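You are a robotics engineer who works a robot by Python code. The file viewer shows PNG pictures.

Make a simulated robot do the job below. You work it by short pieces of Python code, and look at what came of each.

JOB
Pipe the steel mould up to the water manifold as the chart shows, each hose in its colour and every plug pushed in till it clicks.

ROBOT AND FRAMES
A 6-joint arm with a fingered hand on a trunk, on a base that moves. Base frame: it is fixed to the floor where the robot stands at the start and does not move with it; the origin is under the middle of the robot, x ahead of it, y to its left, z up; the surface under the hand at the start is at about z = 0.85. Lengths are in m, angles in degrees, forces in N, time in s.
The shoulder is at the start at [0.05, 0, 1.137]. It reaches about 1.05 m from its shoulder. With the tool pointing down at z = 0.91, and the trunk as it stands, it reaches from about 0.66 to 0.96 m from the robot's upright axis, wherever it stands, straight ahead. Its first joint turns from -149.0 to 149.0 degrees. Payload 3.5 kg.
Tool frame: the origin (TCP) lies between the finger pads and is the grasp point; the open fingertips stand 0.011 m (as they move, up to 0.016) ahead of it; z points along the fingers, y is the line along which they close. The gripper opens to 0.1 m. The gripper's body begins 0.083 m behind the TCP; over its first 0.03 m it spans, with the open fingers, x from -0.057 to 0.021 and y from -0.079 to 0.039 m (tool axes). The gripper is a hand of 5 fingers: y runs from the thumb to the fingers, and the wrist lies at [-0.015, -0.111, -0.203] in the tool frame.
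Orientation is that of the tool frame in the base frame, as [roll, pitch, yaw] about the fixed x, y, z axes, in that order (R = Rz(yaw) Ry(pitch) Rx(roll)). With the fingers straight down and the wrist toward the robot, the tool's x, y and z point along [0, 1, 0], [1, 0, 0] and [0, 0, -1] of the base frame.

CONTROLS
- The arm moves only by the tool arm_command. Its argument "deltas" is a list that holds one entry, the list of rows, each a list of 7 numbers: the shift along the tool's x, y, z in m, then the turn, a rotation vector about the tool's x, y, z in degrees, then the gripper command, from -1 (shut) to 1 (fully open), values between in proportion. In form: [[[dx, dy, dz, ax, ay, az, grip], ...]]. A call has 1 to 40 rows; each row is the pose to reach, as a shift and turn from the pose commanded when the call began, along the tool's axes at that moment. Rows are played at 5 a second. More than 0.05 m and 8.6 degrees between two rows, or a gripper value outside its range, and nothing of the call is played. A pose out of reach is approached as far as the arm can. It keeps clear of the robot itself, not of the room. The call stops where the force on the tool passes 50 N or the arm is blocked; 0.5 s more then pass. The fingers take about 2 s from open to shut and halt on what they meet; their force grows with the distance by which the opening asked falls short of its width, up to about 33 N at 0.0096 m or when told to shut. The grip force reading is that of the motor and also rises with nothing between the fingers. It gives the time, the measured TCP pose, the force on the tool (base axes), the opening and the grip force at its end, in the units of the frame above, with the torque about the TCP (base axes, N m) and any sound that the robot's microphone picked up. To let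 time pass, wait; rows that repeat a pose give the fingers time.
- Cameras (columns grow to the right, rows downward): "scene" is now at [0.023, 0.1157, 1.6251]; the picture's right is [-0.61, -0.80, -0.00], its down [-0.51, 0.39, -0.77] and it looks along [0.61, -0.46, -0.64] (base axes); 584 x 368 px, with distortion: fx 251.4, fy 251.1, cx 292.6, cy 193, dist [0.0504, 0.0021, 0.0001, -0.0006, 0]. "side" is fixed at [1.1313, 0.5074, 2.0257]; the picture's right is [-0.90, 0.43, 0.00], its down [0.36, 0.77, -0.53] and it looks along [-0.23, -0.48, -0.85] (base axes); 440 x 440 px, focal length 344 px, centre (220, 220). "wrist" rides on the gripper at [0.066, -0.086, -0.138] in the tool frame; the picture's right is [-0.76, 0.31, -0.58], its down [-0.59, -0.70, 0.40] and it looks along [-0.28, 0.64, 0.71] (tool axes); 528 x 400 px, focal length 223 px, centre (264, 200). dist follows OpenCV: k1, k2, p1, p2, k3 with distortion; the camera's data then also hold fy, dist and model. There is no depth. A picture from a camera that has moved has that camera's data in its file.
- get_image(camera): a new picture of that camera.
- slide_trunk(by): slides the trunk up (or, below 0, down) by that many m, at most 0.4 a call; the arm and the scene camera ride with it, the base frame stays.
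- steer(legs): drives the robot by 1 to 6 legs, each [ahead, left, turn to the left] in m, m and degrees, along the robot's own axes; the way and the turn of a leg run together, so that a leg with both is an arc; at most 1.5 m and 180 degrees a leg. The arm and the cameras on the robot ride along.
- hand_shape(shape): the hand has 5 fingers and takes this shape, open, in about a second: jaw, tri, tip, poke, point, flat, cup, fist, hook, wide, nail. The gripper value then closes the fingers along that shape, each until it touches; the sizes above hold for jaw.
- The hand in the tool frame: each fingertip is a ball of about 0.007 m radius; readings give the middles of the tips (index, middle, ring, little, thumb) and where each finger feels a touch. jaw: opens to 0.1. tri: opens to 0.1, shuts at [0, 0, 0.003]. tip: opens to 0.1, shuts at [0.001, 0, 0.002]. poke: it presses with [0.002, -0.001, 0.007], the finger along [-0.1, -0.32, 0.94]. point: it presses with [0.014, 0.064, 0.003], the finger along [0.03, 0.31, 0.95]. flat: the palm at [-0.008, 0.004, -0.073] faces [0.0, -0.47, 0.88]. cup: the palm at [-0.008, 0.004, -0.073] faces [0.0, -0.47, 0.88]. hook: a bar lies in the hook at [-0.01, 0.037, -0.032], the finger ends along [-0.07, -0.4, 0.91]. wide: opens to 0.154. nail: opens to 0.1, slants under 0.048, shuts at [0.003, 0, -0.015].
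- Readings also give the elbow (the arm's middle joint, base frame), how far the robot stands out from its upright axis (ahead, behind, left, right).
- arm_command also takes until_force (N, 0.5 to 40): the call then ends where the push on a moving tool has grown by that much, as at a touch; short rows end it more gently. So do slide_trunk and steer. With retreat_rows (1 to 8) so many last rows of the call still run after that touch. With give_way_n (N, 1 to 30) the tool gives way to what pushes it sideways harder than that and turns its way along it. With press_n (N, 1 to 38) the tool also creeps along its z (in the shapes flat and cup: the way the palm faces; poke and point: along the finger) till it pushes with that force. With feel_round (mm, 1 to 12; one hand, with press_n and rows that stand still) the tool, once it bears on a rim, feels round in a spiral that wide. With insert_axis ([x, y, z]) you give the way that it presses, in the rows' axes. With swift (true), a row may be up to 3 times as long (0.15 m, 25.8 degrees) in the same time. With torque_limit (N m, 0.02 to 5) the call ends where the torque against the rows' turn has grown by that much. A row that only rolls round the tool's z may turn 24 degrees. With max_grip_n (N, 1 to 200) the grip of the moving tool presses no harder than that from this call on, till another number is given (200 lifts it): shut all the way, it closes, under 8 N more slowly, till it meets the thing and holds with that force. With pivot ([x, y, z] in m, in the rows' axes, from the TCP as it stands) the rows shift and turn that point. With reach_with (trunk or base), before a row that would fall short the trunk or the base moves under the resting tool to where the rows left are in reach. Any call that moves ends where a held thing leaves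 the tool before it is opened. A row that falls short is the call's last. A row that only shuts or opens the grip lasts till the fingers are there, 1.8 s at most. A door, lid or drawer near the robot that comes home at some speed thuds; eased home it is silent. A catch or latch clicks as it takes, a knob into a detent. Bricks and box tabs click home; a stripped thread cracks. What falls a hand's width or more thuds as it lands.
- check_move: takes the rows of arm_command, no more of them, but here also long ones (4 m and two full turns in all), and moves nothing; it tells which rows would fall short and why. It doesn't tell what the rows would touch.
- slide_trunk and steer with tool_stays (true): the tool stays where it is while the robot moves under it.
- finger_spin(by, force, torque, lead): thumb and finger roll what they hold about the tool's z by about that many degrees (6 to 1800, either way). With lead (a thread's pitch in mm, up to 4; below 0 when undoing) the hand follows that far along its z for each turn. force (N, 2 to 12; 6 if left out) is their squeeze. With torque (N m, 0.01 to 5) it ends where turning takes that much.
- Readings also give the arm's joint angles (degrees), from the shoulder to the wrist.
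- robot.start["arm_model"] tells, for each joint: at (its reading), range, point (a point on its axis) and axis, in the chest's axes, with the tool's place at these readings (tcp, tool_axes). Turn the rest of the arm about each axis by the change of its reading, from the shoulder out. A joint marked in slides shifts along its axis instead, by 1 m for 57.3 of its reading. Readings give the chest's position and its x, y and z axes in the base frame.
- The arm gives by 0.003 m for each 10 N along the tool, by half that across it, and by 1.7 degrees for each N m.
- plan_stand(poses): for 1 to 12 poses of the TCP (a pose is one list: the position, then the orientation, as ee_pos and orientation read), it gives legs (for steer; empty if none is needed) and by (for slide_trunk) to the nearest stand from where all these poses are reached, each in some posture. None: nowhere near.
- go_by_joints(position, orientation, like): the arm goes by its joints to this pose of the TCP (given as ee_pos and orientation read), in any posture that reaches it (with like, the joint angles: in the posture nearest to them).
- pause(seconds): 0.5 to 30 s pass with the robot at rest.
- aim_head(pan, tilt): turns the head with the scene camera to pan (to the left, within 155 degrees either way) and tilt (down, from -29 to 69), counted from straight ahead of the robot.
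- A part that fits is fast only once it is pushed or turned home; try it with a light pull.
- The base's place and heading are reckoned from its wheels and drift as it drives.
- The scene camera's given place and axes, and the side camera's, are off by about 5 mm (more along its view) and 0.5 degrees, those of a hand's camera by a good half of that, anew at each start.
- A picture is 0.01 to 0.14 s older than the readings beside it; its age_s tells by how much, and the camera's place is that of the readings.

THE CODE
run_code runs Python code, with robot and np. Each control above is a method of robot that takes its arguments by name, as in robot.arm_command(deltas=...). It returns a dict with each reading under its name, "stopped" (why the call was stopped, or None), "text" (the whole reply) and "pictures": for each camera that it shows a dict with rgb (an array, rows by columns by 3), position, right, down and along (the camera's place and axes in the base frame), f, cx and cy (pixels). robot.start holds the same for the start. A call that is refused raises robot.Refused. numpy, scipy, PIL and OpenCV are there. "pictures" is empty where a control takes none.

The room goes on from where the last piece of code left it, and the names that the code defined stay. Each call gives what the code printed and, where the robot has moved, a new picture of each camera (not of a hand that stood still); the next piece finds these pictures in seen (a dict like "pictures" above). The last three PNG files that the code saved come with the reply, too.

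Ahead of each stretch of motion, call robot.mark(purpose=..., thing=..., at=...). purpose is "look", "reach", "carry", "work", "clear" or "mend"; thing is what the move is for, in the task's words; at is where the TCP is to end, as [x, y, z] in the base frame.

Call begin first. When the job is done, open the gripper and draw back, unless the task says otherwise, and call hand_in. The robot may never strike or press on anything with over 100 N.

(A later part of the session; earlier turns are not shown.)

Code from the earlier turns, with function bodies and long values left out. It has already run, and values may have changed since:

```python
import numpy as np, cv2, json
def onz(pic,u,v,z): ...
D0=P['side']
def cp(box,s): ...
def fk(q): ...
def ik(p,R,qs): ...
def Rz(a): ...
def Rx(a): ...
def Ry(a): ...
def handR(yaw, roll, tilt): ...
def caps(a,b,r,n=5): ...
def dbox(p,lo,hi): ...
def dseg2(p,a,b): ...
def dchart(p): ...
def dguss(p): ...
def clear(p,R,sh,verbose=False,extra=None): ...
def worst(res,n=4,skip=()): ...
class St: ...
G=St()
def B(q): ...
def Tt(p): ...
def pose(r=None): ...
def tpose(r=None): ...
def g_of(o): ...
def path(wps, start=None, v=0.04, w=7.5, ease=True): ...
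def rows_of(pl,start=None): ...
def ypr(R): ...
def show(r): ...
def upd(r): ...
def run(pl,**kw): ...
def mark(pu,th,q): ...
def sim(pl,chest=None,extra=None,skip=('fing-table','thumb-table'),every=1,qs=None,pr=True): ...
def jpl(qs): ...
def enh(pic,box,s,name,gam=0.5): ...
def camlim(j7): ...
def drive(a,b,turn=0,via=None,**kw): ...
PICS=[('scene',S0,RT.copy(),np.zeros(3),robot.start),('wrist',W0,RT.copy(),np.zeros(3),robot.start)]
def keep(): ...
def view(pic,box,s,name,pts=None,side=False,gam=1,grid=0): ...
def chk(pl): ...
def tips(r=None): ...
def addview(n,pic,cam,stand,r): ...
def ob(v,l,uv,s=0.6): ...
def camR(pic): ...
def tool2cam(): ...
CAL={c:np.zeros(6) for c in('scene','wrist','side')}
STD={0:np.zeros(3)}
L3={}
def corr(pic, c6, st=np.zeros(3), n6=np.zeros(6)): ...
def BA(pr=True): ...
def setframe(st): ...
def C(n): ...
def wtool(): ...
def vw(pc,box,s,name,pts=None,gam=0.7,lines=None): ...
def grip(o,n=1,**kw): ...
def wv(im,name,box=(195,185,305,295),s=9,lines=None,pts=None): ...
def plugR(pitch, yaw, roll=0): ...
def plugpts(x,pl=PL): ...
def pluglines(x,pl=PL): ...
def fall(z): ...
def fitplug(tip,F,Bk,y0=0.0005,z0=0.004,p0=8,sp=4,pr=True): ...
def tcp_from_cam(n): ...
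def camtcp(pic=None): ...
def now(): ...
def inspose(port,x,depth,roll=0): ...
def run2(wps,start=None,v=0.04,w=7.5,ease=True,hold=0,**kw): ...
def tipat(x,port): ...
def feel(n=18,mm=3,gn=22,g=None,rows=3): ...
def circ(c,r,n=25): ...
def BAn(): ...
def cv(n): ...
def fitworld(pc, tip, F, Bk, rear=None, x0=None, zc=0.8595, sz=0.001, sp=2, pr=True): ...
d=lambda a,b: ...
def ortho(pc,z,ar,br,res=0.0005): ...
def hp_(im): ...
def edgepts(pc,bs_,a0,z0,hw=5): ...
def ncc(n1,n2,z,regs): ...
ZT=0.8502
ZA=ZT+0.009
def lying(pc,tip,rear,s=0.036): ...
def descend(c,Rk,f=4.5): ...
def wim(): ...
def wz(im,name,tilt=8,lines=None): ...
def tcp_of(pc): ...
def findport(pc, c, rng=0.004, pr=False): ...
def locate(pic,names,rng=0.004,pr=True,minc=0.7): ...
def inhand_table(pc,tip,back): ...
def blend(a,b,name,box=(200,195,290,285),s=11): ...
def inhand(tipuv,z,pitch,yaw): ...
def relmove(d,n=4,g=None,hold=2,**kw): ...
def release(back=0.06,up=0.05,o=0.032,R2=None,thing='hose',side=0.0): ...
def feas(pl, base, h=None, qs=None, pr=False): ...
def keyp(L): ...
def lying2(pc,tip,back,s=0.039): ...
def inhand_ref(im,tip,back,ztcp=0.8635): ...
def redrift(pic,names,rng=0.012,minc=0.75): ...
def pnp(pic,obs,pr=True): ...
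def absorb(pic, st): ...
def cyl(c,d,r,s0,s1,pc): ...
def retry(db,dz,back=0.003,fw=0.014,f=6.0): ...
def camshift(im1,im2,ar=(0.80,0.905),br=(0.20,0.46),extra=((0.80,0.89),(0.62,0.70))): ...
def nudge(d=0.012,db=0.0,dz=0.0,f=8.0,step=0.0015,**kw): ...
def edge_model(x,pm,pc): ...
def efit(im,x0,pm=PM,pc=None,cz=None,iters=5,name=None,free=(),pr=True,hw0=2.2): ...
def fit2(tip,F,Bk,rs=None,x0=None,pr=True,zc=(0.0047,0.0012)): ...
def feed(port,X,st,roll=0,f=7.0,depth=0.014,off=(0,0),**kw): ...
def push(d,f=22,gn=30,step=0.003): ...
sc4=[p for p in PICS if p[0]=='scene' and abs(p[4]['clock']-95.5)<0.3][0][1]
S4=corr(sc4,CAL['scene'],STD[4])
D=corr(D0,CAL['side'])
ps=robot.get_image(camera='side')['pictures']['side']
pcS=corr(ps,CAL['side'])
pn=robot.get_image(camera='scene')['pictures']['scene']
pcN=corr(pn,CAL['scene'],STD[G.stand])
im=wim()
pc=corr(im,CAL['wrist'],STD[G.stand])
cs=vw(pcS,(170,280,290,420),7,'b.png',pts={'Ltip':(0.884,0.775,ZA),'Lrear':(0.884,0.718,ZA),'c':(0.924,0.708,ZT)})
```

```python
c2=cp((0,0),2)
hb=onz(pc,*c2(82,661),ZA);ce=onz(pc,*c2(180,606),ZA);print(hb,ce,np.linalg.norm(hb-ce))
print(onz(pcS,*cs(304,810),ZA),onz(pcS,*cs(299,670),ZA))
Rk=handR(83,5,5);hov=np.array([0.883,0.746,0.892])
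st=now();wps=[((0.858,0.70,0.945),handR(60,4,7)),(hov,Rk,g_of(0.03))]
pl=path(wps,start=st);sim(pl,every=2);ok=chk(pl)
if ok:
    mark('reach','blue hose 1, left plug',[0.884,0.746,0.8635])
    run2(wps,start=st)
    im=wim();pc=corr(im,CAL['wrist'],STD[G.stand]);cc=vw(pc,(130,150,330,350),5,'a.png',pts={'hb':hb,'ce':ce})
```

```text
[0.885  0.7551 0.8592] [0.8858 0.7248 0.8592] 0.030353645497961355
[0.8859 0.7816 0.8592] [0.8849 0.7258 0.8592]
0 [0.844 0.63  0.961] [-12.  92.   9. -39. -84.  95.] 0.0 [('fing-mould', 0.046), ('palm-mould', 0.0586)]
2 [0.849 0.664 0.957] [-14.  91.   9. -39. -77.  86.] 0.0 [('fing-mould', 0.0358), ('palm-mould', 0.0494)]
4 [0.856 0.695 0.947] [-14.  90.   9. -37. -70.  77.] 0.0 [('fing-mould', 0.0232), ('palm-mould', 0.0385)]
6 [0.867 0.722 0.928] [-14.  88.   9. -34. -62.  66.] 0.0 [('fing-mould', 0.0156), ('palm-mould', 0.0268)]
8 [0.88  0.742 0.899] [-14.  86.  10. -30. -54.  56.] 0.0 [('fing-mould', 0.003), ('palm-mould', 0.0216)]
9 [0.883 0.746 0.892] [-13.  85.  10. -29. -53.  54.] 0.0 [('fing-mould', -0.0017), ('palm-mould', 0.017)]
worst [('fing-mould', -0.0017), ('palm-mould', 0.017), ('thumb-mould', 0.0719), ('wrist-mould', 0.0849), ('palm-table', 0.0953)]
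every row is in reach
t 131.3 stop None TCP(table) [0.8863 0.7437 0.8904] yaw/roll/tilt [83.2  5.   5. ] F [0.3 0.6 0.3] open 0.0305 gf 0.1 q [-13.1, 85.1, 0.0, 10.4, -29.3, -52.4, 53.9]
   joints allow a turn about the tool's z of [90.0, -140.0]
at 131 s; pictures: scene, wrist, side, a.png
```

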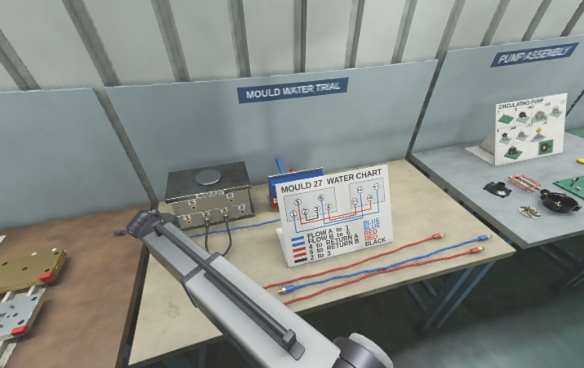

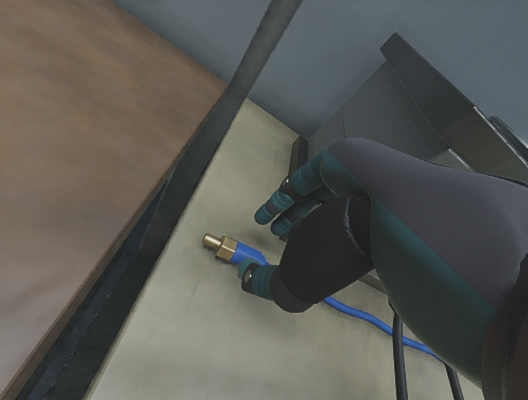

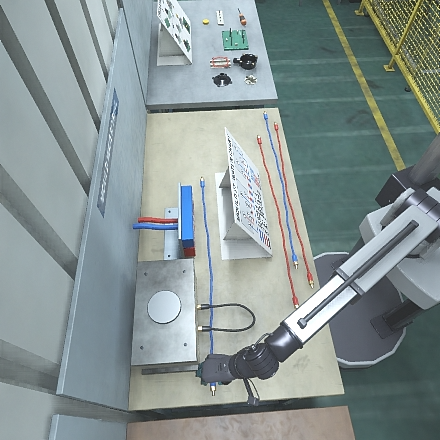

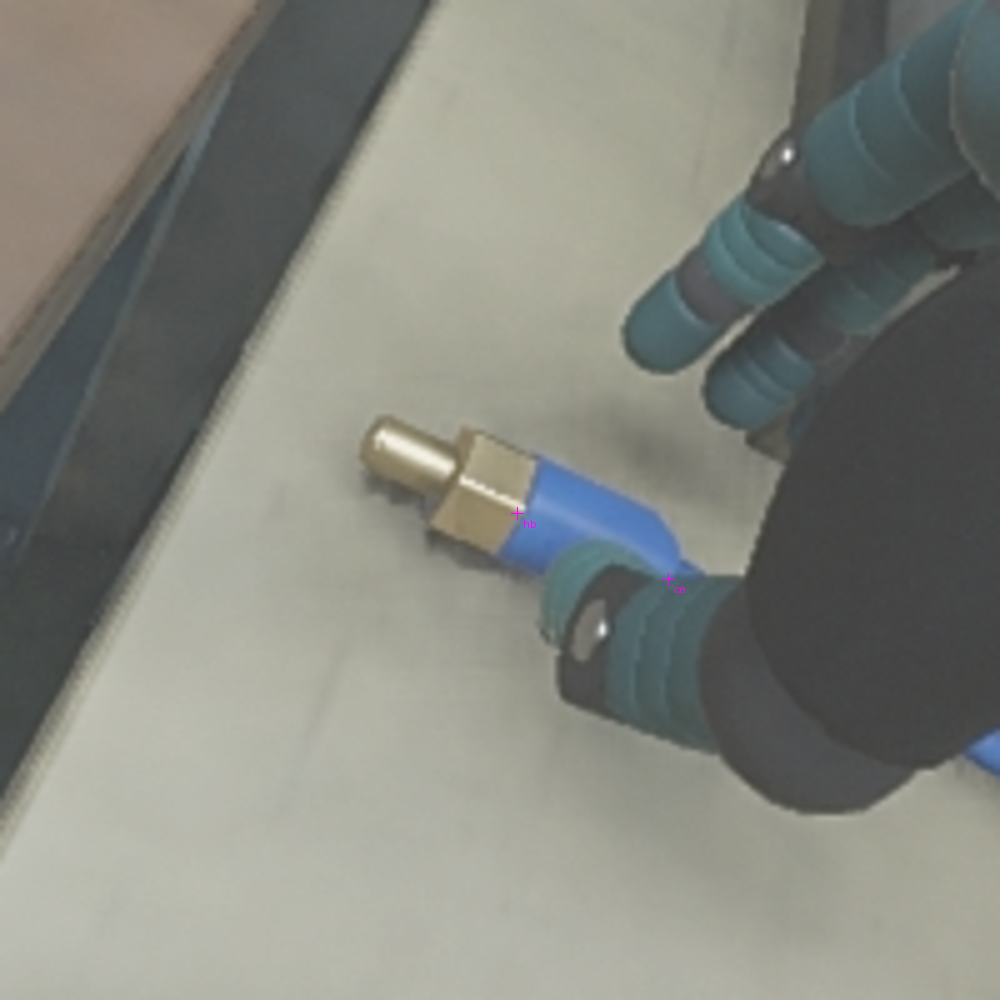

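```python
c,yw=lying2(pc,cc(372,442),cc(520,510),s=0.036)
descend(c,handR(85,4,6))
grip(0.004,max_grip_n=15);r0=G.r;print(r0.get('touch'))
im=wim();wz(im,'a.png',tilt=6)
```

```text
tip [0.8857 0.782  0.8592] len 0.0272 yaw 90.2 grip [0.8858 0.7453 0.8592]
worst [('fing-mould', -0.0066), ('palm-mould', 0.0112), ('palm-table', 0.0652), ('thumb-mould', 0.069), ('wrist-mould', 0.0791)]
t 133.4 stop stopped in row 7: the force on the tool changed by as much as was asked; the commanded pose now lies on the row's line, as far along as the tool got TCP(table) [0.8856 0.7428 0.8649] yaw/roll/tilt [84.9  4.4  6.1] F [-0.4  0.6  0.2] open 0.0307 gf 0.1 q [-12.3, 82.8, 0.0, 10.4, -27.2, -48.9, 52.3]
   touch [None, None, None, None, [-0.0056, -0.0238, 0.0113]]
   joints allow a turn about the tool's z of [90.0, -140.0]
   stopped in row 7 the force on the tool changed by as much as was asked; the commanded pose now lies on the row's line, as far along as the tool got
t 134.9 stop None TCP(table) [0.8845 0.7437 0.8638] yaw/roll/tilt [85.   4.4  6.1] F [-0.4 -0.9  1.8] open 0.0126 gf 15.1 q [-12.3, 82.8, 0.0, 10.4, -27.3, -48.8, 52.2]
   mean force [0.18, -0.12, 0.37]
   touch [[0.0051, 0.0096, 0.0041], [-0.0112, 0.0089, 0.004], None, None, [0.0015, -0.0089, 0.0039]]
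   joints allow a turn about the tool's z of [90.0, -140.0]
tips [[0.0052, 0.0129, 0.0032], [-0.0111, 0.0136, 0.004], [-0.0267, 0.0085, 0.0013], [-0.0431, 0.0106, -0.0113], [0.0005, -0.0143, 0.0022]]
[[0.0051, 0.0096, 0.0041], [-0.0112, 0.0089, 0.004], None, None, [0.0015, -0.0089, 0.0039]]
at 135 s; pictures: scene, wrist, side, a.png
```

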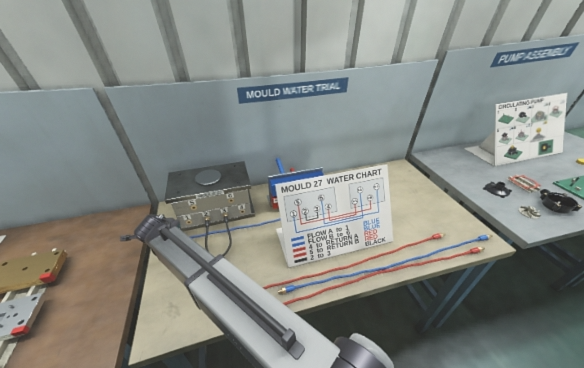

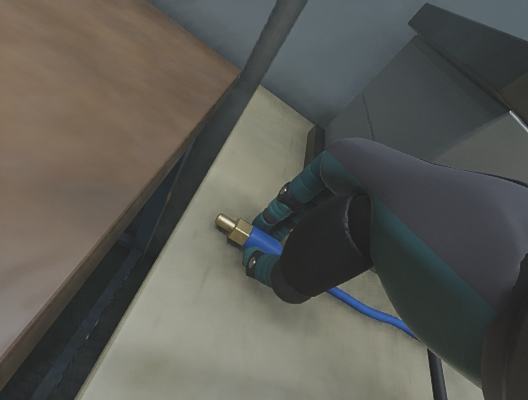

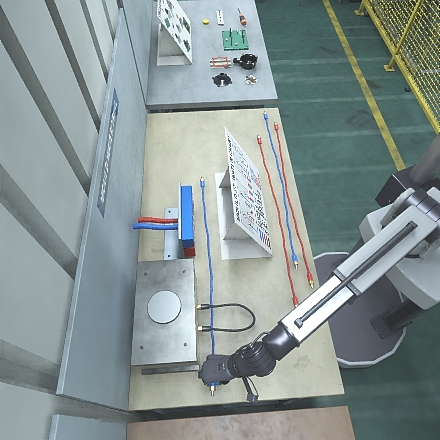

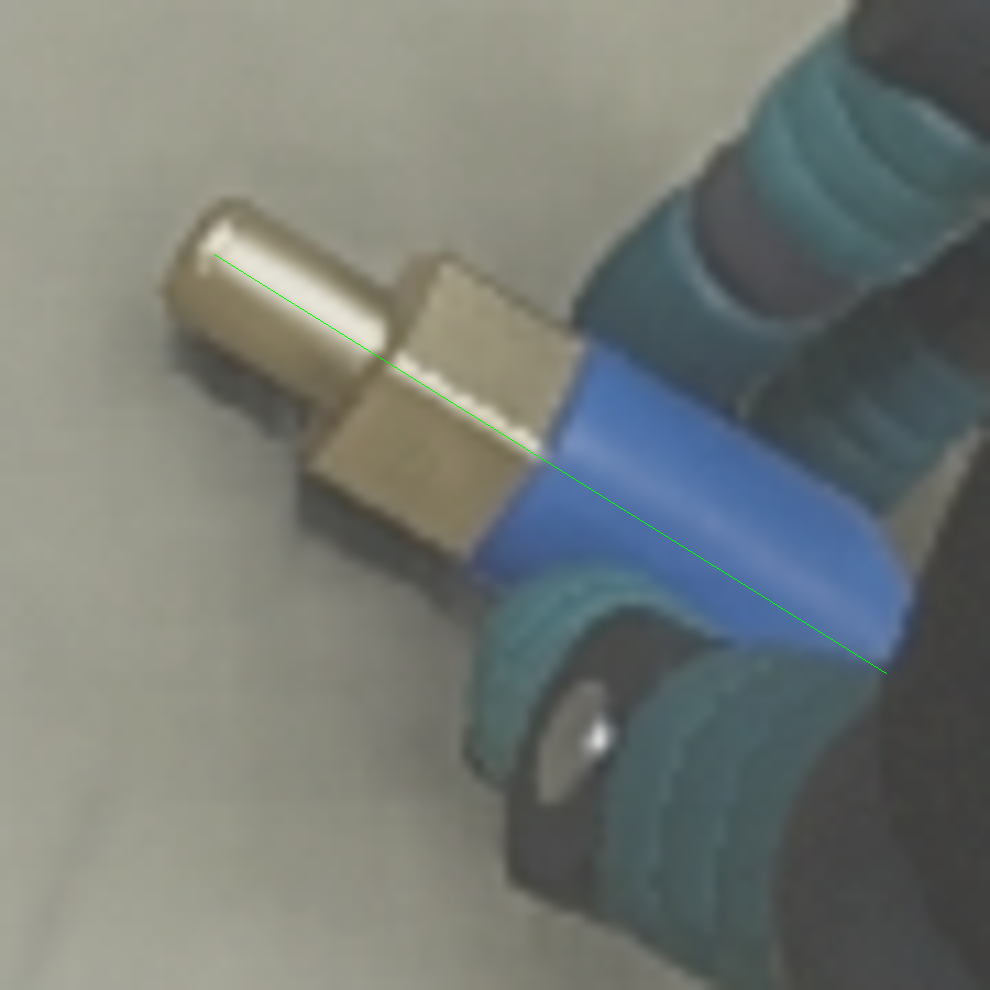

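```python
st=now()
wps=[((0.872,0.765,0.879),handR(96,3,8)),((0.80,0.85,0.884),handR(112,2,10)),((0.65,0.94,0.884),handR(124,2,10)),((0.46,0.99,0.884),handR(130,2,10))]
pl=path(wps,start=st,v=0.035);sim(pl,every=4);ok=chk(pl)
if ok:
    mark('carry','blue hose 1, drawn out from behind the chart',wps[-1][0])
    run2(wps,start=st,v=0.035)
    ps=robot.get_image(camera='side')['pictures']['side'];pcS=corr(ps,CAL['side']);cs=vw(pcS,(170,190,410,440),4,'b.png')
    im=wim();wz(im,'a.png',tilt=6)
```

```text
0 [0.882 0.749 0.87 ] [-12.  83.  10. -24. -48.  47.] 0.0 [('fing-mould', -0.0016), ('palm-mould', 0.0123)]
4 [0.814 0.836 0.884] [-17.  85.  10.  -6. -45.  24.] 0.0 [('palm-table', 0.0823), ('palm-mould', 0.1066)]
8 [0.709 0.913 0.884] [-26.  85.   8.  -5. -45.  23.] 0.0 [('palm-table', 0.0821), ('wrist-table', 0.132)]
12 [0.591 0.961 0.884] [-36.  84.   6.  -8. -45.  28.] 0.0 [('palm-table', 0.0821), ('wrist-table', 0.132)]
16 [0.472 0.989 0.884] [-47.  84.   5. -15. -46.  39.] 0.0 [('palm-table', 0.0821), ('wrist-table', 0.132)]
17 [0.46  0.99  0.884] [-48.  84.   4. -15. -46.  40.] 0.0 [('palm-table', 0.0821), ('wrist-table', 0.132)]
worst [('fing-mould', -0.0016), ('palm-mould', 0.0123), ('palm-table', 0.0714), ('thumb-mould', 0.0737), ('wrist-mould', 0.0806)]
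every row is in reach
t 138.9 stop None TCP(table) [0.4591 0.9906 0.8848] yaw/roll/tilt [129.7   1.9  10. ] F [-0.3 -1.  -0.3] open 0.0133 gf 15.4 q [-48.4, 84.0, 0.0, 4.4, -15.2, -46.3, 39.7]
   touch [[0.0061, 0.0093, 0.0045], [-0.0117, 0.009, 0.0039], None, None, [0.001, -0.009, 0.0045]]
   joints allow a turn about the tool's z of [130.0, -180.0]
at 139 s; pictures: scene, wrist, side, b.png, a.png
```

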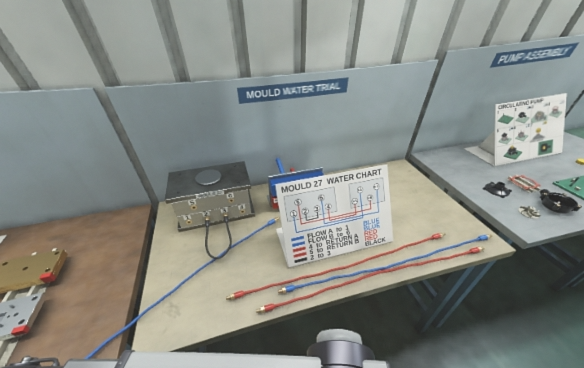

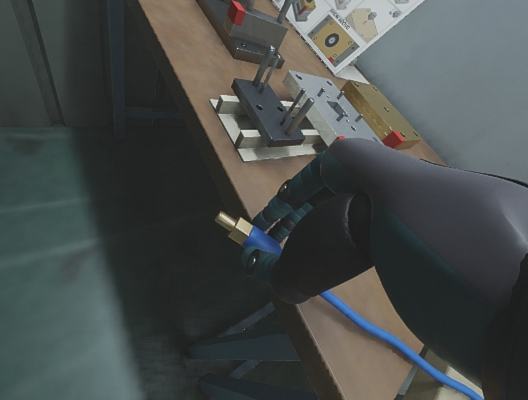

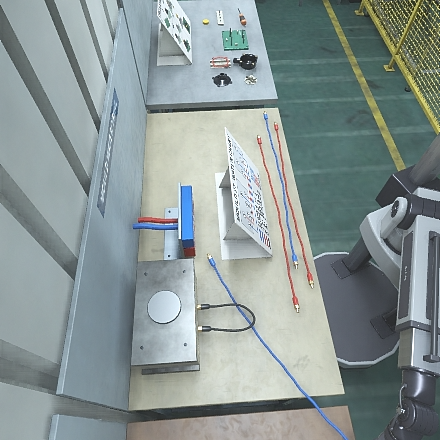

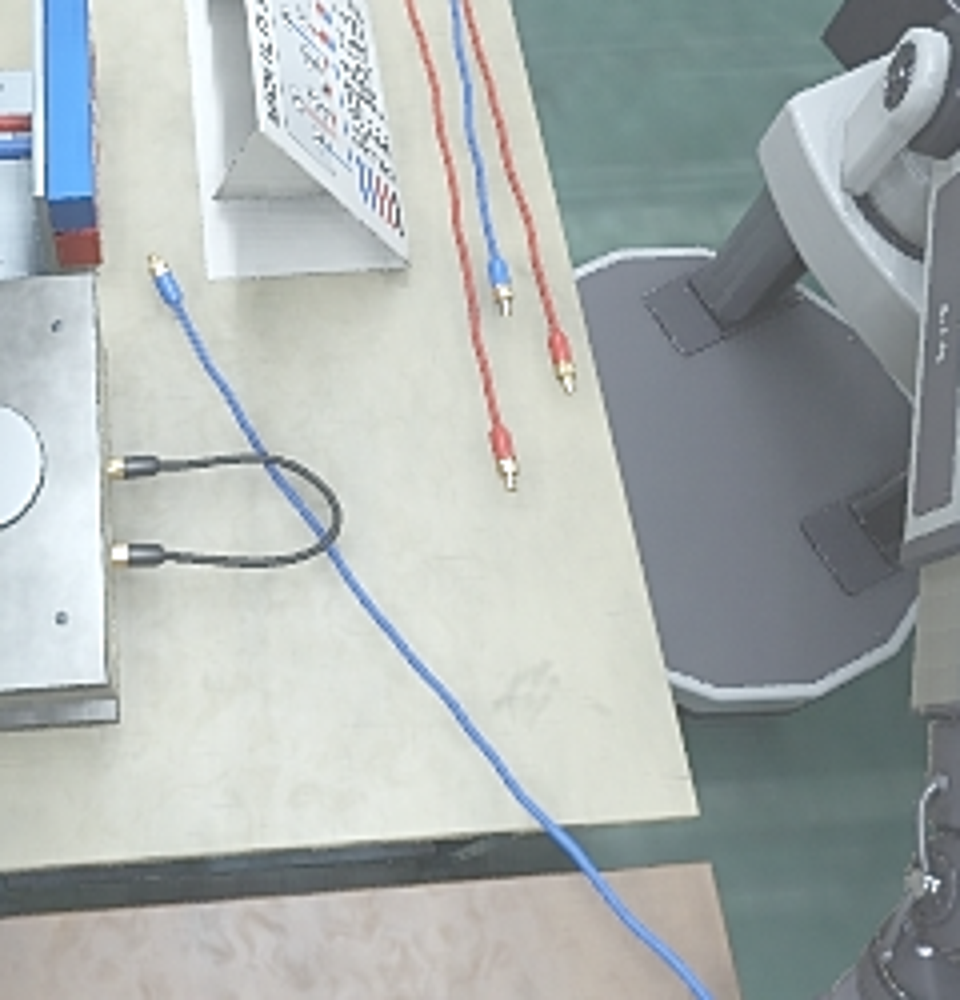

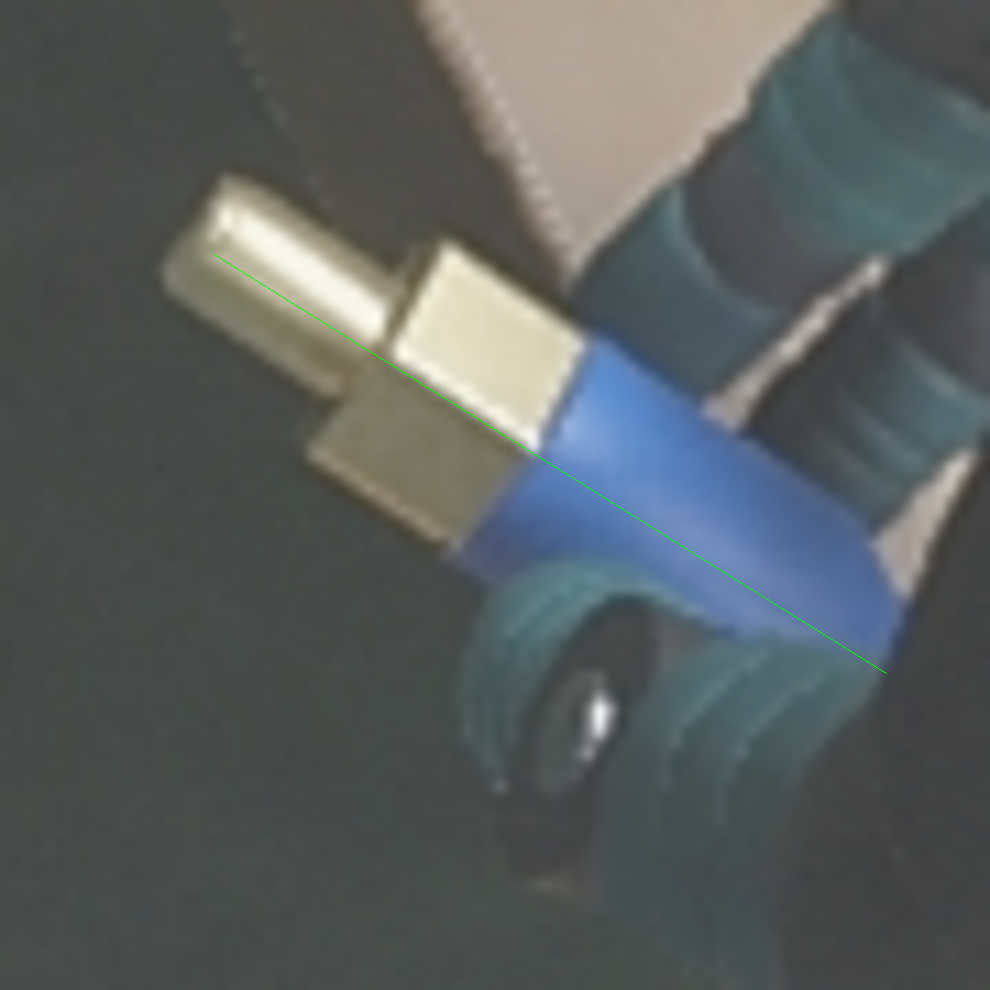

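```python
print('R tip',onz(pcS,*cs(152,256),ZA),'rear',onz(pcS,*cs(178,305),ZA),'chart corner',onz(pcS,*cs(208,280),ZT),onz(pcS,*cs(409,267),ZT))
print('black',onz(pcS,*cs(270,460),ZT+0.012),onz(pcS,*cs(338,515),ZT+0.008),'red1 tip',onz(pcS,*cs(512,490),ZA))
for base in ([0.17,0.6,1.215],[0.17,0.5,1.215],[0.17,0.42,1.215],[0.164,0.337,1.215],[0.19,0.7,1.215]):
    print(base)
    for g in (((0.77,0.43,0.8635),(-45,2,8)),((0.79,0.41,0.8635),(-50,2,8)),((0.72,0.47,0.8635),(-40,2,8))):
        print('  ',g,feas(keyp([g]),base))
    for o in ((0,0,8),(0,10,8),(0,-10,8),(0,20,8),(0,30,8)):
        print('   FB',o,feas(keyp([((0.875,0.128,0.966),o),((0.9,0.128,0.968),o)]),base))
```

```text
R tip [0.8789 0.3038 0.8592] rear [0.8575 0.3555 0.8592] chart corner [0.8278 0.3279 0.8502] [0.6374 0.3273 0.8502]
black [0.7868 0.5077 0.8622] [0.7334 0.5578 0.8582] red1 tip [0.5823 0.5469 0.8592]
[0.17, 0.6, 1.215]
   ((0.77, 0.43, 0.8635), (-45, 2, 8)) ({'slide': -63.592, 'bend': 99.0, 'j5': 129.576, 'j7': 38.756, 'j1': 118.798, 'clr': 0.031}, 'cam-mould')
   ((0.79, 0.41, 0.8635), (-50, 2, 8)) ({'slide': -65.423, 'bend': 99.0, 'j5': 130.579, 'j7': 36.638, 'j1': 116.908, 'clr': 0.008}, 'cam-mould')
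   ((0.72, 0.47, 0.8635), (-40, 2, 8)) ({'slide': -60.059, 'bend': 99.0, 'j5': 129.27, 'j7': 38.775, 'j1': 122.627, 'clr': 0.063}, 'palm-table')
   FB (0, 0, 8) ({'slide': 3.795, 'bend': 51.97, 'j5': 132.965, 'j7': 101.441, 'j1': 94.12, 'clr': 0.009}, 'fing-manif')
   FB (0, 10, 8) ({'slide': -69.386, 'bend': -6.507, 'j5': 120.948, 'j7': -85.869, 'j1': 16.642, 'clr': -0.011}, 'arm-chart')
   FB (0, -10, 8) ({'slide': 2.75, 'bend': 47.236, 'j5': 143.787, 'j7': 107.34, 'j1': 91.739, 'clr': 0.009}, 'fing-manif')
   FB (0, 20, 8) ({'slide': 5.181, 'bend': 57.773, 'j5': 107.874, 'j7': 85.657, 'j1': 98.45, 'clr': -0.032}, 'arm-chart')
   FB (0, 30, 8) ({'slide': 5.456, 'bend': 58.179, 'j5': 94.013, 'j7': 76.352, 'j1': 100.188, 'clr': -0.015}, 'arm-chart')
[0.17, 0.5, 1.215]
   ((0.77, 0.43, 0.8635), (-45, 2, 8)) ({'slide': 8.37, 'bend': -144.509, 'j5': 133.001, 'j7': -149.034, 'j1': -14.221, 'clr': 0.031}, 'cam-mould')
   ((0.79, 0.41, 0.8635), (-50, 2, 8)) ({'slide': -64.985, 'bend': -167.34, 'j5': 134.059, 'j7': 29.053, 'j1': 125.856, 'clr': 0.008}, 'cam-mould')
   ((0.72, 0.47, 0.8635), (-40, 2, 8)) ({'slide': 5.251, 'bend': 15.792, 'j5': 133.094, 'j7': 30.326, 'j1': 133.093, 'clr': 0.063}, 'palm-table')
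   FB (0, 0, 8) ({'slide': 6.412, 'bend': 48.398, 'j5': 130.581, 'j7': 94.706, 'j1': 101.358, 'clr': 0.009}, 'fing-manif')
   FB (0, 10, 8) ({'slide': 7.016, 'bend': 50.731, 'j5': 118.749, 'j7': 87.913, 'j1': 103.949, 'clr': -0.011}, 'arm-chart')
   FB (0, -10, 8) ({'slide': 5.59, 'bend': 44.933, 'j5': 141.645, 'j7': 100.546, 'j1': 98.621, 'clr': 0.009}, 'fing-manif')
   FB (0, 20, 8) ({'slide': 7.375, 'bend': 51.694, 'j5': 106.296, 'j7': 80.475, 'j1': 106.275, 'clr': -0.033}, 'arm-chart')
   FB (0, 30, 8) ({'slide': 7.469, 'bend': 51.163, 'j5': 93.687, 'j7': 72.59, 'j1': 108.227, 'clr': -0.023}, 'arm-chart')
[0.17, 0.42, 1.215]
   ((0.77, 0.43, 0.8635), (-45, 2, 8)) ({'slide': 8.834, 'bend': 10.778, 'j5': 136.248, 'j7': 24.6, 'j1': 135.7, 'clr': 0.031}, 'cam-mould')
   ((0.79, 0.41, 0.8635), (-50, 2, 8)) ({'slide': 8.736, 'bend': 9.245, 'j5': 137.285, 'j7': 22.779, 'j1': 133.035, 'clr': 0.008}, 'cam-mould')
   ((0.72, 0.47, 0.8635), (-40, 2, 8)) ({'slide': 6.113, 'bend': 11.623, 'j5': 136.601, 'j7': 23.626, 'j1': 141.163, 'clr': 0.063}, 'palm-table')
   FB (0, 0, 8) ({'slide': 8.017, 'bend': 44.998, 'j5': 128.937, 'j7': 89.039, 'j1': 107.828, 'clr': 0.009}, 'fing-manif')
   FB (0, 10, 8) ({'slide': 8.42, 'bend': 46.24, 'j5': 117.393, 'j7': 82.861, 'j1': 110.644, 'clr': -0.011}, 'arm-chart')
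   FB (0, -10, 8) ({'slide': 7.403, 'bend': 42.659, 'j5': 140.029, 'j7': 94.642, 'j1': 104.825, 'clr': 0.009}, 'fing-manif')
   FB (0, 20, 8) ({'slide': 8.593, 'bend': 46.259, 'j5': 105.599, 'j7': 76.247, 'j1': 113.15, 'clr': -0.034}, 'arm-chart')
   FB (0, 30, 8) ({'slide': 8.53, 'bend': 45.035, 'j5': 93.963, 'j7': 69.699, 'j1': 115.234, 'clr': -0.03}, 'arm-chart')
[0.164, 0.337, 1.215]
   ((0.77, 0.43, 0.8635), (-45, 2, 8)) ({'slide': 8.766, 'bend': 7.19, 'j5': 139.761, 'j7': 18.276, 'j1': 142.952, 'clr': 0.031}, 'cam-mould')
   ((0.79, 0.41, 0.8635), (-50, 2, 8)) ({'slide': 7.548, 'bend': 5.937, 'j5': 140.853, 'j7': 16.43, 'j1': 140.12, 'clr': 0.008}, 'cam-mould')
   ((0.72, 0.47, 0.8635), (-40, 2, 8)) ({'slide': 7.928, 'bend': 7.731, 'j5': 140.272, 'j7': 17.191, 'j1': 145.299, 'clr': 0.063}, 'palm-table')
   FB (0, 0, 8) ({'slide': 8.786, 'bend': 40.923, 'j5': 127.584, 'j7': 82.956, 'j1': 115.18, 'clr': 0.009}, 'fing-manif')
   FB (0, 10, 8) ({'slide': 8.611, 'bend': 41.037, 'j5': 116.464, 'j7': 77.515, 'j1': 118.14, 'clr': -0.011}, 'arm-chart')
   FB (0, -10, 8) ({'slide': 8.451, 'bend': 39.821, 'j5': 138.529, 'j7': 88.074, 'j1': 111.983, 'clr': 0.009}, 'fing-manif')
   FB (0, 20, 8) ({'slide': 8.648, 'bend': 40.144, 'j5': 105.453, 'j7': 72.033, 'j1': 120.742, 'clr': -0.035}, 'arm-chart')
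   FB (0, 30, 8) ({'slide': 8.728, 'bend': 38.298, 'j5': 94.745, 'j7': 66.921, 'j1': 122.883, 'clr': -0.036}, 'arm-chart')
[0.19, 0.7, 1.215]
   ((0.77, 0.43, 0.8635), (-45, 2, 8)) ({'slide': 8.65, 'bend': 24.822, 'j5': 126.775, 'j7': 46.277, 'j1': 109.217, 'clr': 0.031}, 'cam-mould')
   ((0.79, 0.41, 0.8635), (-50, 2, 8)) ({'slide': 8.357, 'bend': 22.096, 'j5': 127.715, 'j7': 43.919, 'j1': 107.844, 'clr': 0.008}, 'cam-mould')
   ((0.72, 0.47, 0.8635), (-40, 2, 8)) ({'slide': -59.796, 'bend': 99.0, 'j5': 126.196, 'j7': 47.004, 'j1': 111.876, 'clr': 0.063}, 'palm-table')
   FB (0, 0, 8) ({'slide': 1.517, 'bend': 55.291, 'j5': 135.899, 'j7': 108.515, 'j1': 86.933, 'clr': 0.009}, 'fing-manif')
   FB (0, 10, 8) ({'slide': -71.461, 'bend': -11.212, 'j5': 123.891, 'j7': -79.17, 'j1': 23.971, 'clr': -0.011}, 'arm-chart')
   FB (0, -10, 8) ({'slide': 0.266, 'bend': 49.316, 'j5': 146.26, 'j7': 114.322, 'j1': 84.88, 'clr': 0.009}, 'fing-manif')
   FB (0, 20, 8) ({'slide': -70.709, 'bend': -14.823, 'j5': 110.173, 'j7': -88.712, 'j1': 22.198, 'clr': -0.03}, 'arm-chart')
   FB (0, 30, 8) ({'slide': 3.735, 'bend': 65.171, 'j5': 94.976, 'j7': 80.371, 'j1': 92.231, 'clr': -0.007}, 'arm-chart')
at 139 s; pictures: none, as the robot has not moved
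```

```python
st=now()
wps=[((0.34,0.975,0.888),handR(135,2,11)),((0.235,0.955,0.89),handR(139,2,12))]
pl=path(wps,start=st,v=0.03);sim(pl,every=4);ok=chk(pl)
if ok:
    mark('carry','blue hose 1, drawn out from behind the chart',wps[-1][0])
    run2(wps,start=st,v=0.03)
    ps=robot.get_image(camera='side')['pictures']['side'];pcS=corr(ps,CAL['side']);cs=vw(pcS,(170,190,410,440),4,'b.png')
    im=wim();wz(im,'a.png',tilt=6)
```

```text
0 [0.445 0.989 0.885] [-50.  84.   4. -16. -46.  41.] 0.0 [('palm-table', 0.0832), ('wrist-table', 0.1333)]
4 [0.341 0.975 0.888] [-59.  84.   2. -19. -47.  47.] 0.0 [('palm-table', 0.0851), ('wrist-table', 0.1353)]
8 [0.244 0.957 0.89 ] [-69.  83.  -0. -23. -48.  55.] 0.0 [('palm-table', 0.0861), ('wrist-table', 0.1365)]
9 [0.235 0.955 0.89 ] [-70.  83.  -0. -23. -48.  56.] 0.0 [('palm-table', 0.0862), ('wrist-table', 0.1366)]
worst [('palm-table', 0.0832), ('wrist-table', 0.1333), ('cam-table', 0.1747), ('arm-table', 0.1947), ('arm-chart', 0.4267)]
would fall short: row 9, 10 (row 9: joint 3 at its end (1 is at the shoulder); short by 0.019 m and 1.0 degrees; the last pose is in reach with the trunk moved by 0.05 m; with reach_with the robot looks for a place from which the rows are in reach)
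at 139 s; pictures: scene, wrist, side
```

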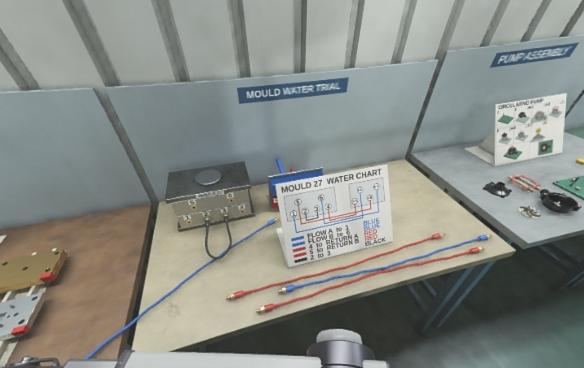

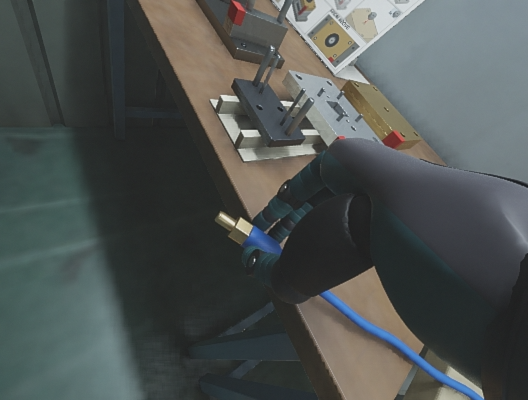

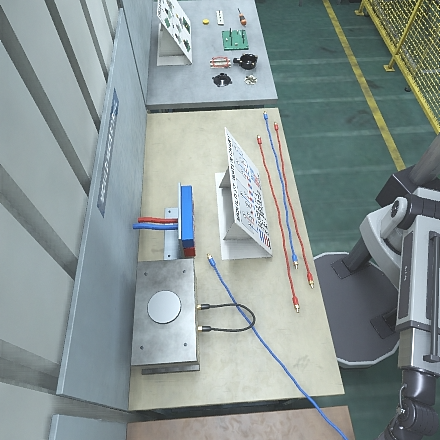

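```python
def tract(R0,pl,L=None):
    r=np.array(R0,float);L=L or np.linalg.norm(pl[0][0][:2]-r);P=np.array([p[:2] for p,_,_ in pl])
    for i in range(len(P)-1):
        for t in np.linspace(0,1,10):
            h=P[i]*(1-t)+P[i+1]*t;d=h-r;n=np.linalg.norm(d)
            if n>L: r=h-d/n*L
    return r,np.degrees(np.arctan2(-d[1],-d[0]))
st=now()
wps=[((0.35,0.985,0.888),handR(132,2,11)),((0.24,0.98,0.89),handR(133,2,12))]
pl=path(wps,start=st,v=0.03);print(tract((0.864,0.339),[(st[0],0,0)]+pl));sim(pl,every=4);ok=chk(pl)
if ok:
    mark('carry','blue hose 1, drawn out from behind the chart',wps[-1][0])
    run2(wps,start=st,v=0.03)
    ps=robot.get_image(camera='side')['pictures']['side'];pcS=corr(ps,CAL['side']);cs=vw(pcS,(170,190,410,440),4,'b.png')
    im=wim();wz(im,'a.png',tilt=6)
```

```text
(array([0.7834, 0.4381]), np.float64(-44.92197040720876))
0 [0.445 0.99  0.885] [-50.  84.   4. -16. -46.  41.] 0.0 [('palm-table', 0.0832), ('wrist-table', 0.1333)]
4 [0.344 0.985 0.888] [-60.  84.   2. -21. -48.  51.] 0.0 [('palm-table', 0.0852), ('wrist-table', 0.1354)]
8 [0.249 0.98  0.89 ] [-70.  84.   1. -27. -51.  63.] 0.0 [('palm-table', 0.0861), ('wrist-table', 0.1365)]
9 [0.24 0.98 0.89] [-71.  84.   1. -28. -52.  64.] 0.0 [('palm-table', 0.0862), ('wrist-table', 0.1366)]
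worst [('palm-table', 0.0832), ('wrist-table', 0.1333), ('cam-table', 0.1747), ('arm-table', 0.1951), ('arm-chart', 0.4269)]
every row is in reach
t 141.4 stop None TCP(table) [0.2412 0.9808 0.8909] yaw/roll/tilt [132.8   1.9  11.8] F [ 0.5 -0.5 -0.6] open 0.0133 gf 14.6 q [-70.3, 83.9, 0.0, 1.4, -27.2, -52.0, 63.3]
   touch [[0.0064, 0.0089, 0.0038], [-0.0114, 0.0092, 0.0044], None, None, [0.0011, -0.0092, 0.0043]]
   joints allow a turn about the tool's z of [130.0, -210.0]
at 141 s; pictures: scene, wrist, side, b.png, a.png
```

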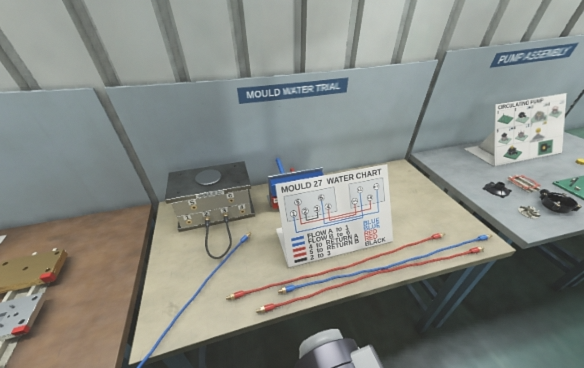

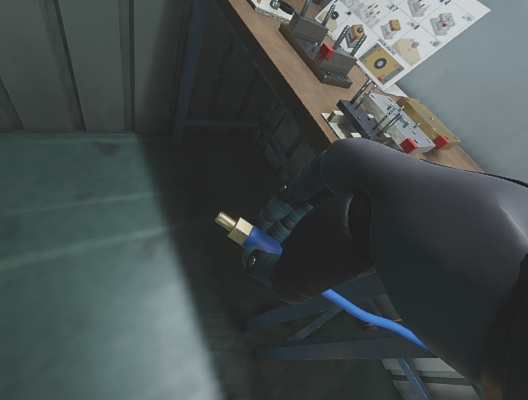

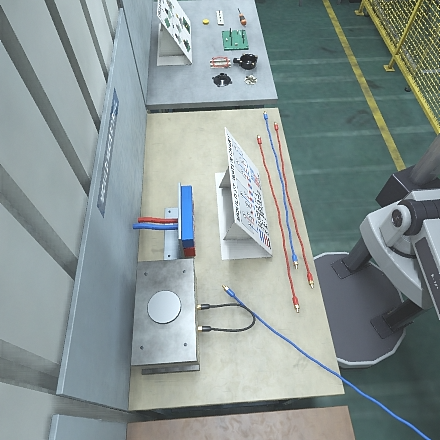

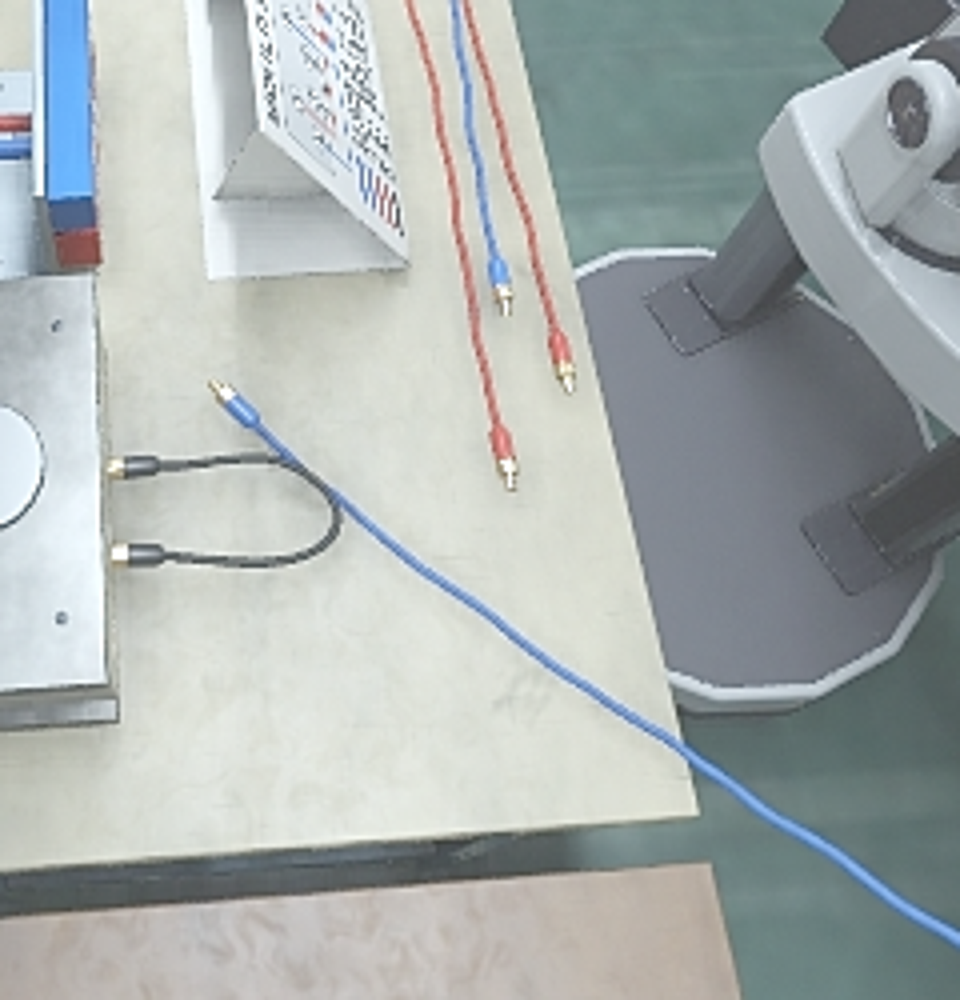

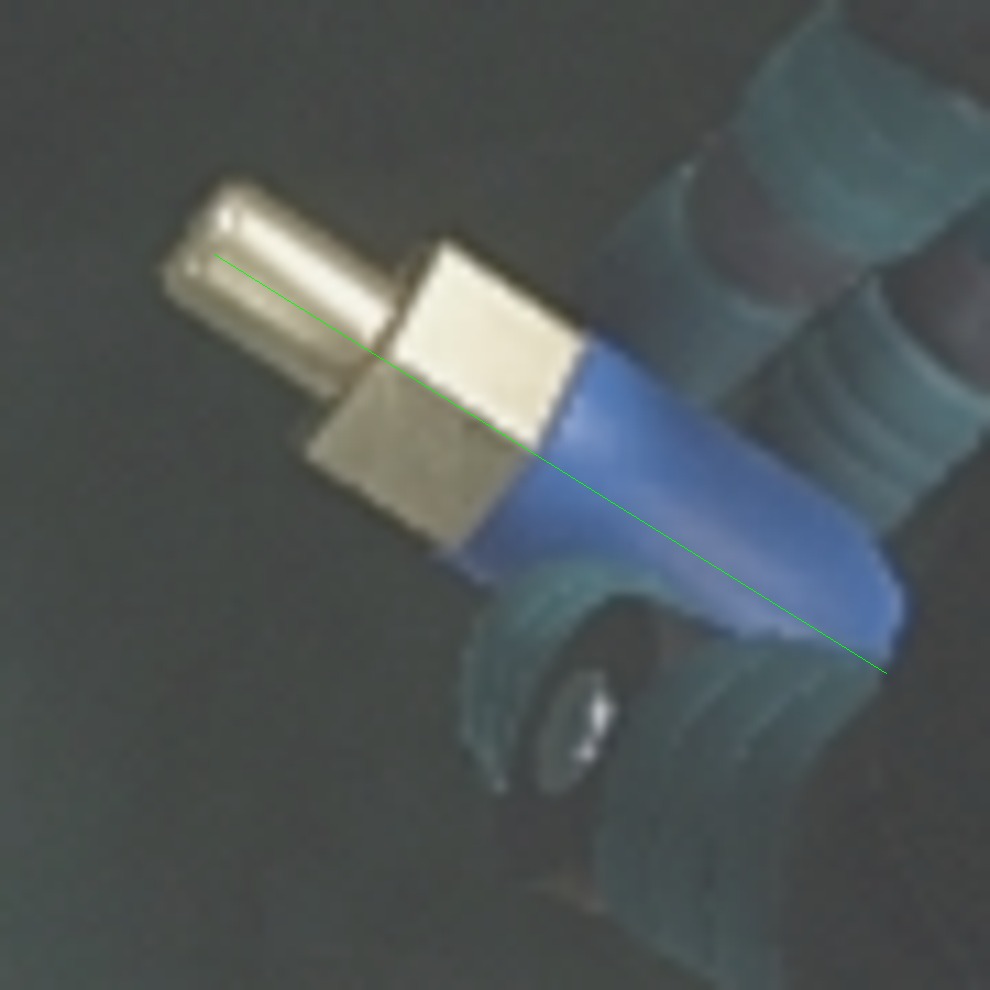

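```python
print('R tip',onz(pcS,*cs(211,381),ZA),'rear',onz(pcS,*cs(258,427),ZA))
st=now()
wps=[((0.36,1.0,0.945),handR(105,2,20)),((0.53,0.97,0.955),handR(62,2,22)),((0.70,0.85,0.915),handR(22,2,15)),((0.815,0.757,0.872),handR(10,2,8))]
pl=path(wps,start=st,v=0.035,w=7);sim(pl,every=3);ok=chk(pl)
if ok:
    mark('carry','blue hose 1, left end laid on the bench',[0.815,0.757,0.865])
    run2(wps,start=st,v=0.035,w=7)
    ps=robot.get_image(camera='side')['pictures']['side'];pcS=corr(ps,CAL['side']);cs=vw(pcS,(170,190,410,440),4,'b.png')
    im=wim();wz(im,'a.png',tilt=6)
```

```text
R tip [0.8324 0.4313 0.8592] rear [0.7943 0.4765 0.8592]
0 [0.257 0.986 0.9  ] [-69.  85.   2. -28. -53.  66.] 0.0 [('palm-table', 0.0949), ('wrist-table', 0.1454)]
3 [0.339 0.999 0.941] [-64.  89.   3. -33. -59.  81.] 0.0 [('palm-table', 0.1302), ('wrist-table', 0.1813)]
6 [0.419 0.995 0.951] [-59.  89.   5. -38. -67.  95.] 0.0 [('palm-table', 0.1376), ('wrist-table', 0.189)]
9 [0.498 0.979 0.955] [-54.  90.   7. -42. -76. 108.] 0.0 [('palm-table', 0.1406), ('wrist-table', 0.1921)]
12 [0.579 0.946 0.95 ] [-48.  90.   9. -43. -86. 117.] 0.0 [('palm-table', 0.1374), ('wrist-table', 0.1897)]
15 [0.66  0.882 0.927] [-39.  88.  11. -41. -94. 124.] 0.0 [('palm-table', 0.1187), ('wrist-table', 0.1706)]
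18 [0.738 0.82  0.903] [-31.  87.  13. -39. -99. 126.] 0.0 [('palm-table', 0.098), ('wrist-table', 0.1488)]
21 [0.806 0.764 0.876] [ -23.   85.   15.  -37. -100.  124.] 0.0 [('palm-table', 0.0751), ('fing-mould', 0.1023)]
22 [0.815 0.757 0.872] [ -22.   85.   15.  -37. -100.  124.] 0.0 [('palm-table', 0.0719), ('fing-mould', 0.0926)]
worst [('palm-table', 0.0719), ('fing-mould', 0.0926), ('palm-mould', 0.1025), ('wrist-table', 0.1212), ('thumb-mould', 0.1296)]
every row is in reach
t 146.5 stop None TCP(table) [0.8159 0.7563 0.8713] yaw/roll/tilt [10.1  1.9  7.9] F [ 0.4  0.1 -0.9] open 0.0131 gf 15.1 q [-21.9, 84.6, 0.0, 15.3, -36.5, -100.1, 123.9]
   touch [[0.0062, 0.0095, 0.0036], [-0.0115, 0.0088, 0.0047], None, None, [0.0014, -0.0095, 0.0035]]
   joints allow a turn about the tool's z of [40.0, -280.0]
at 147 s; pictures: scene, wrist, side, b.png, a.png
```

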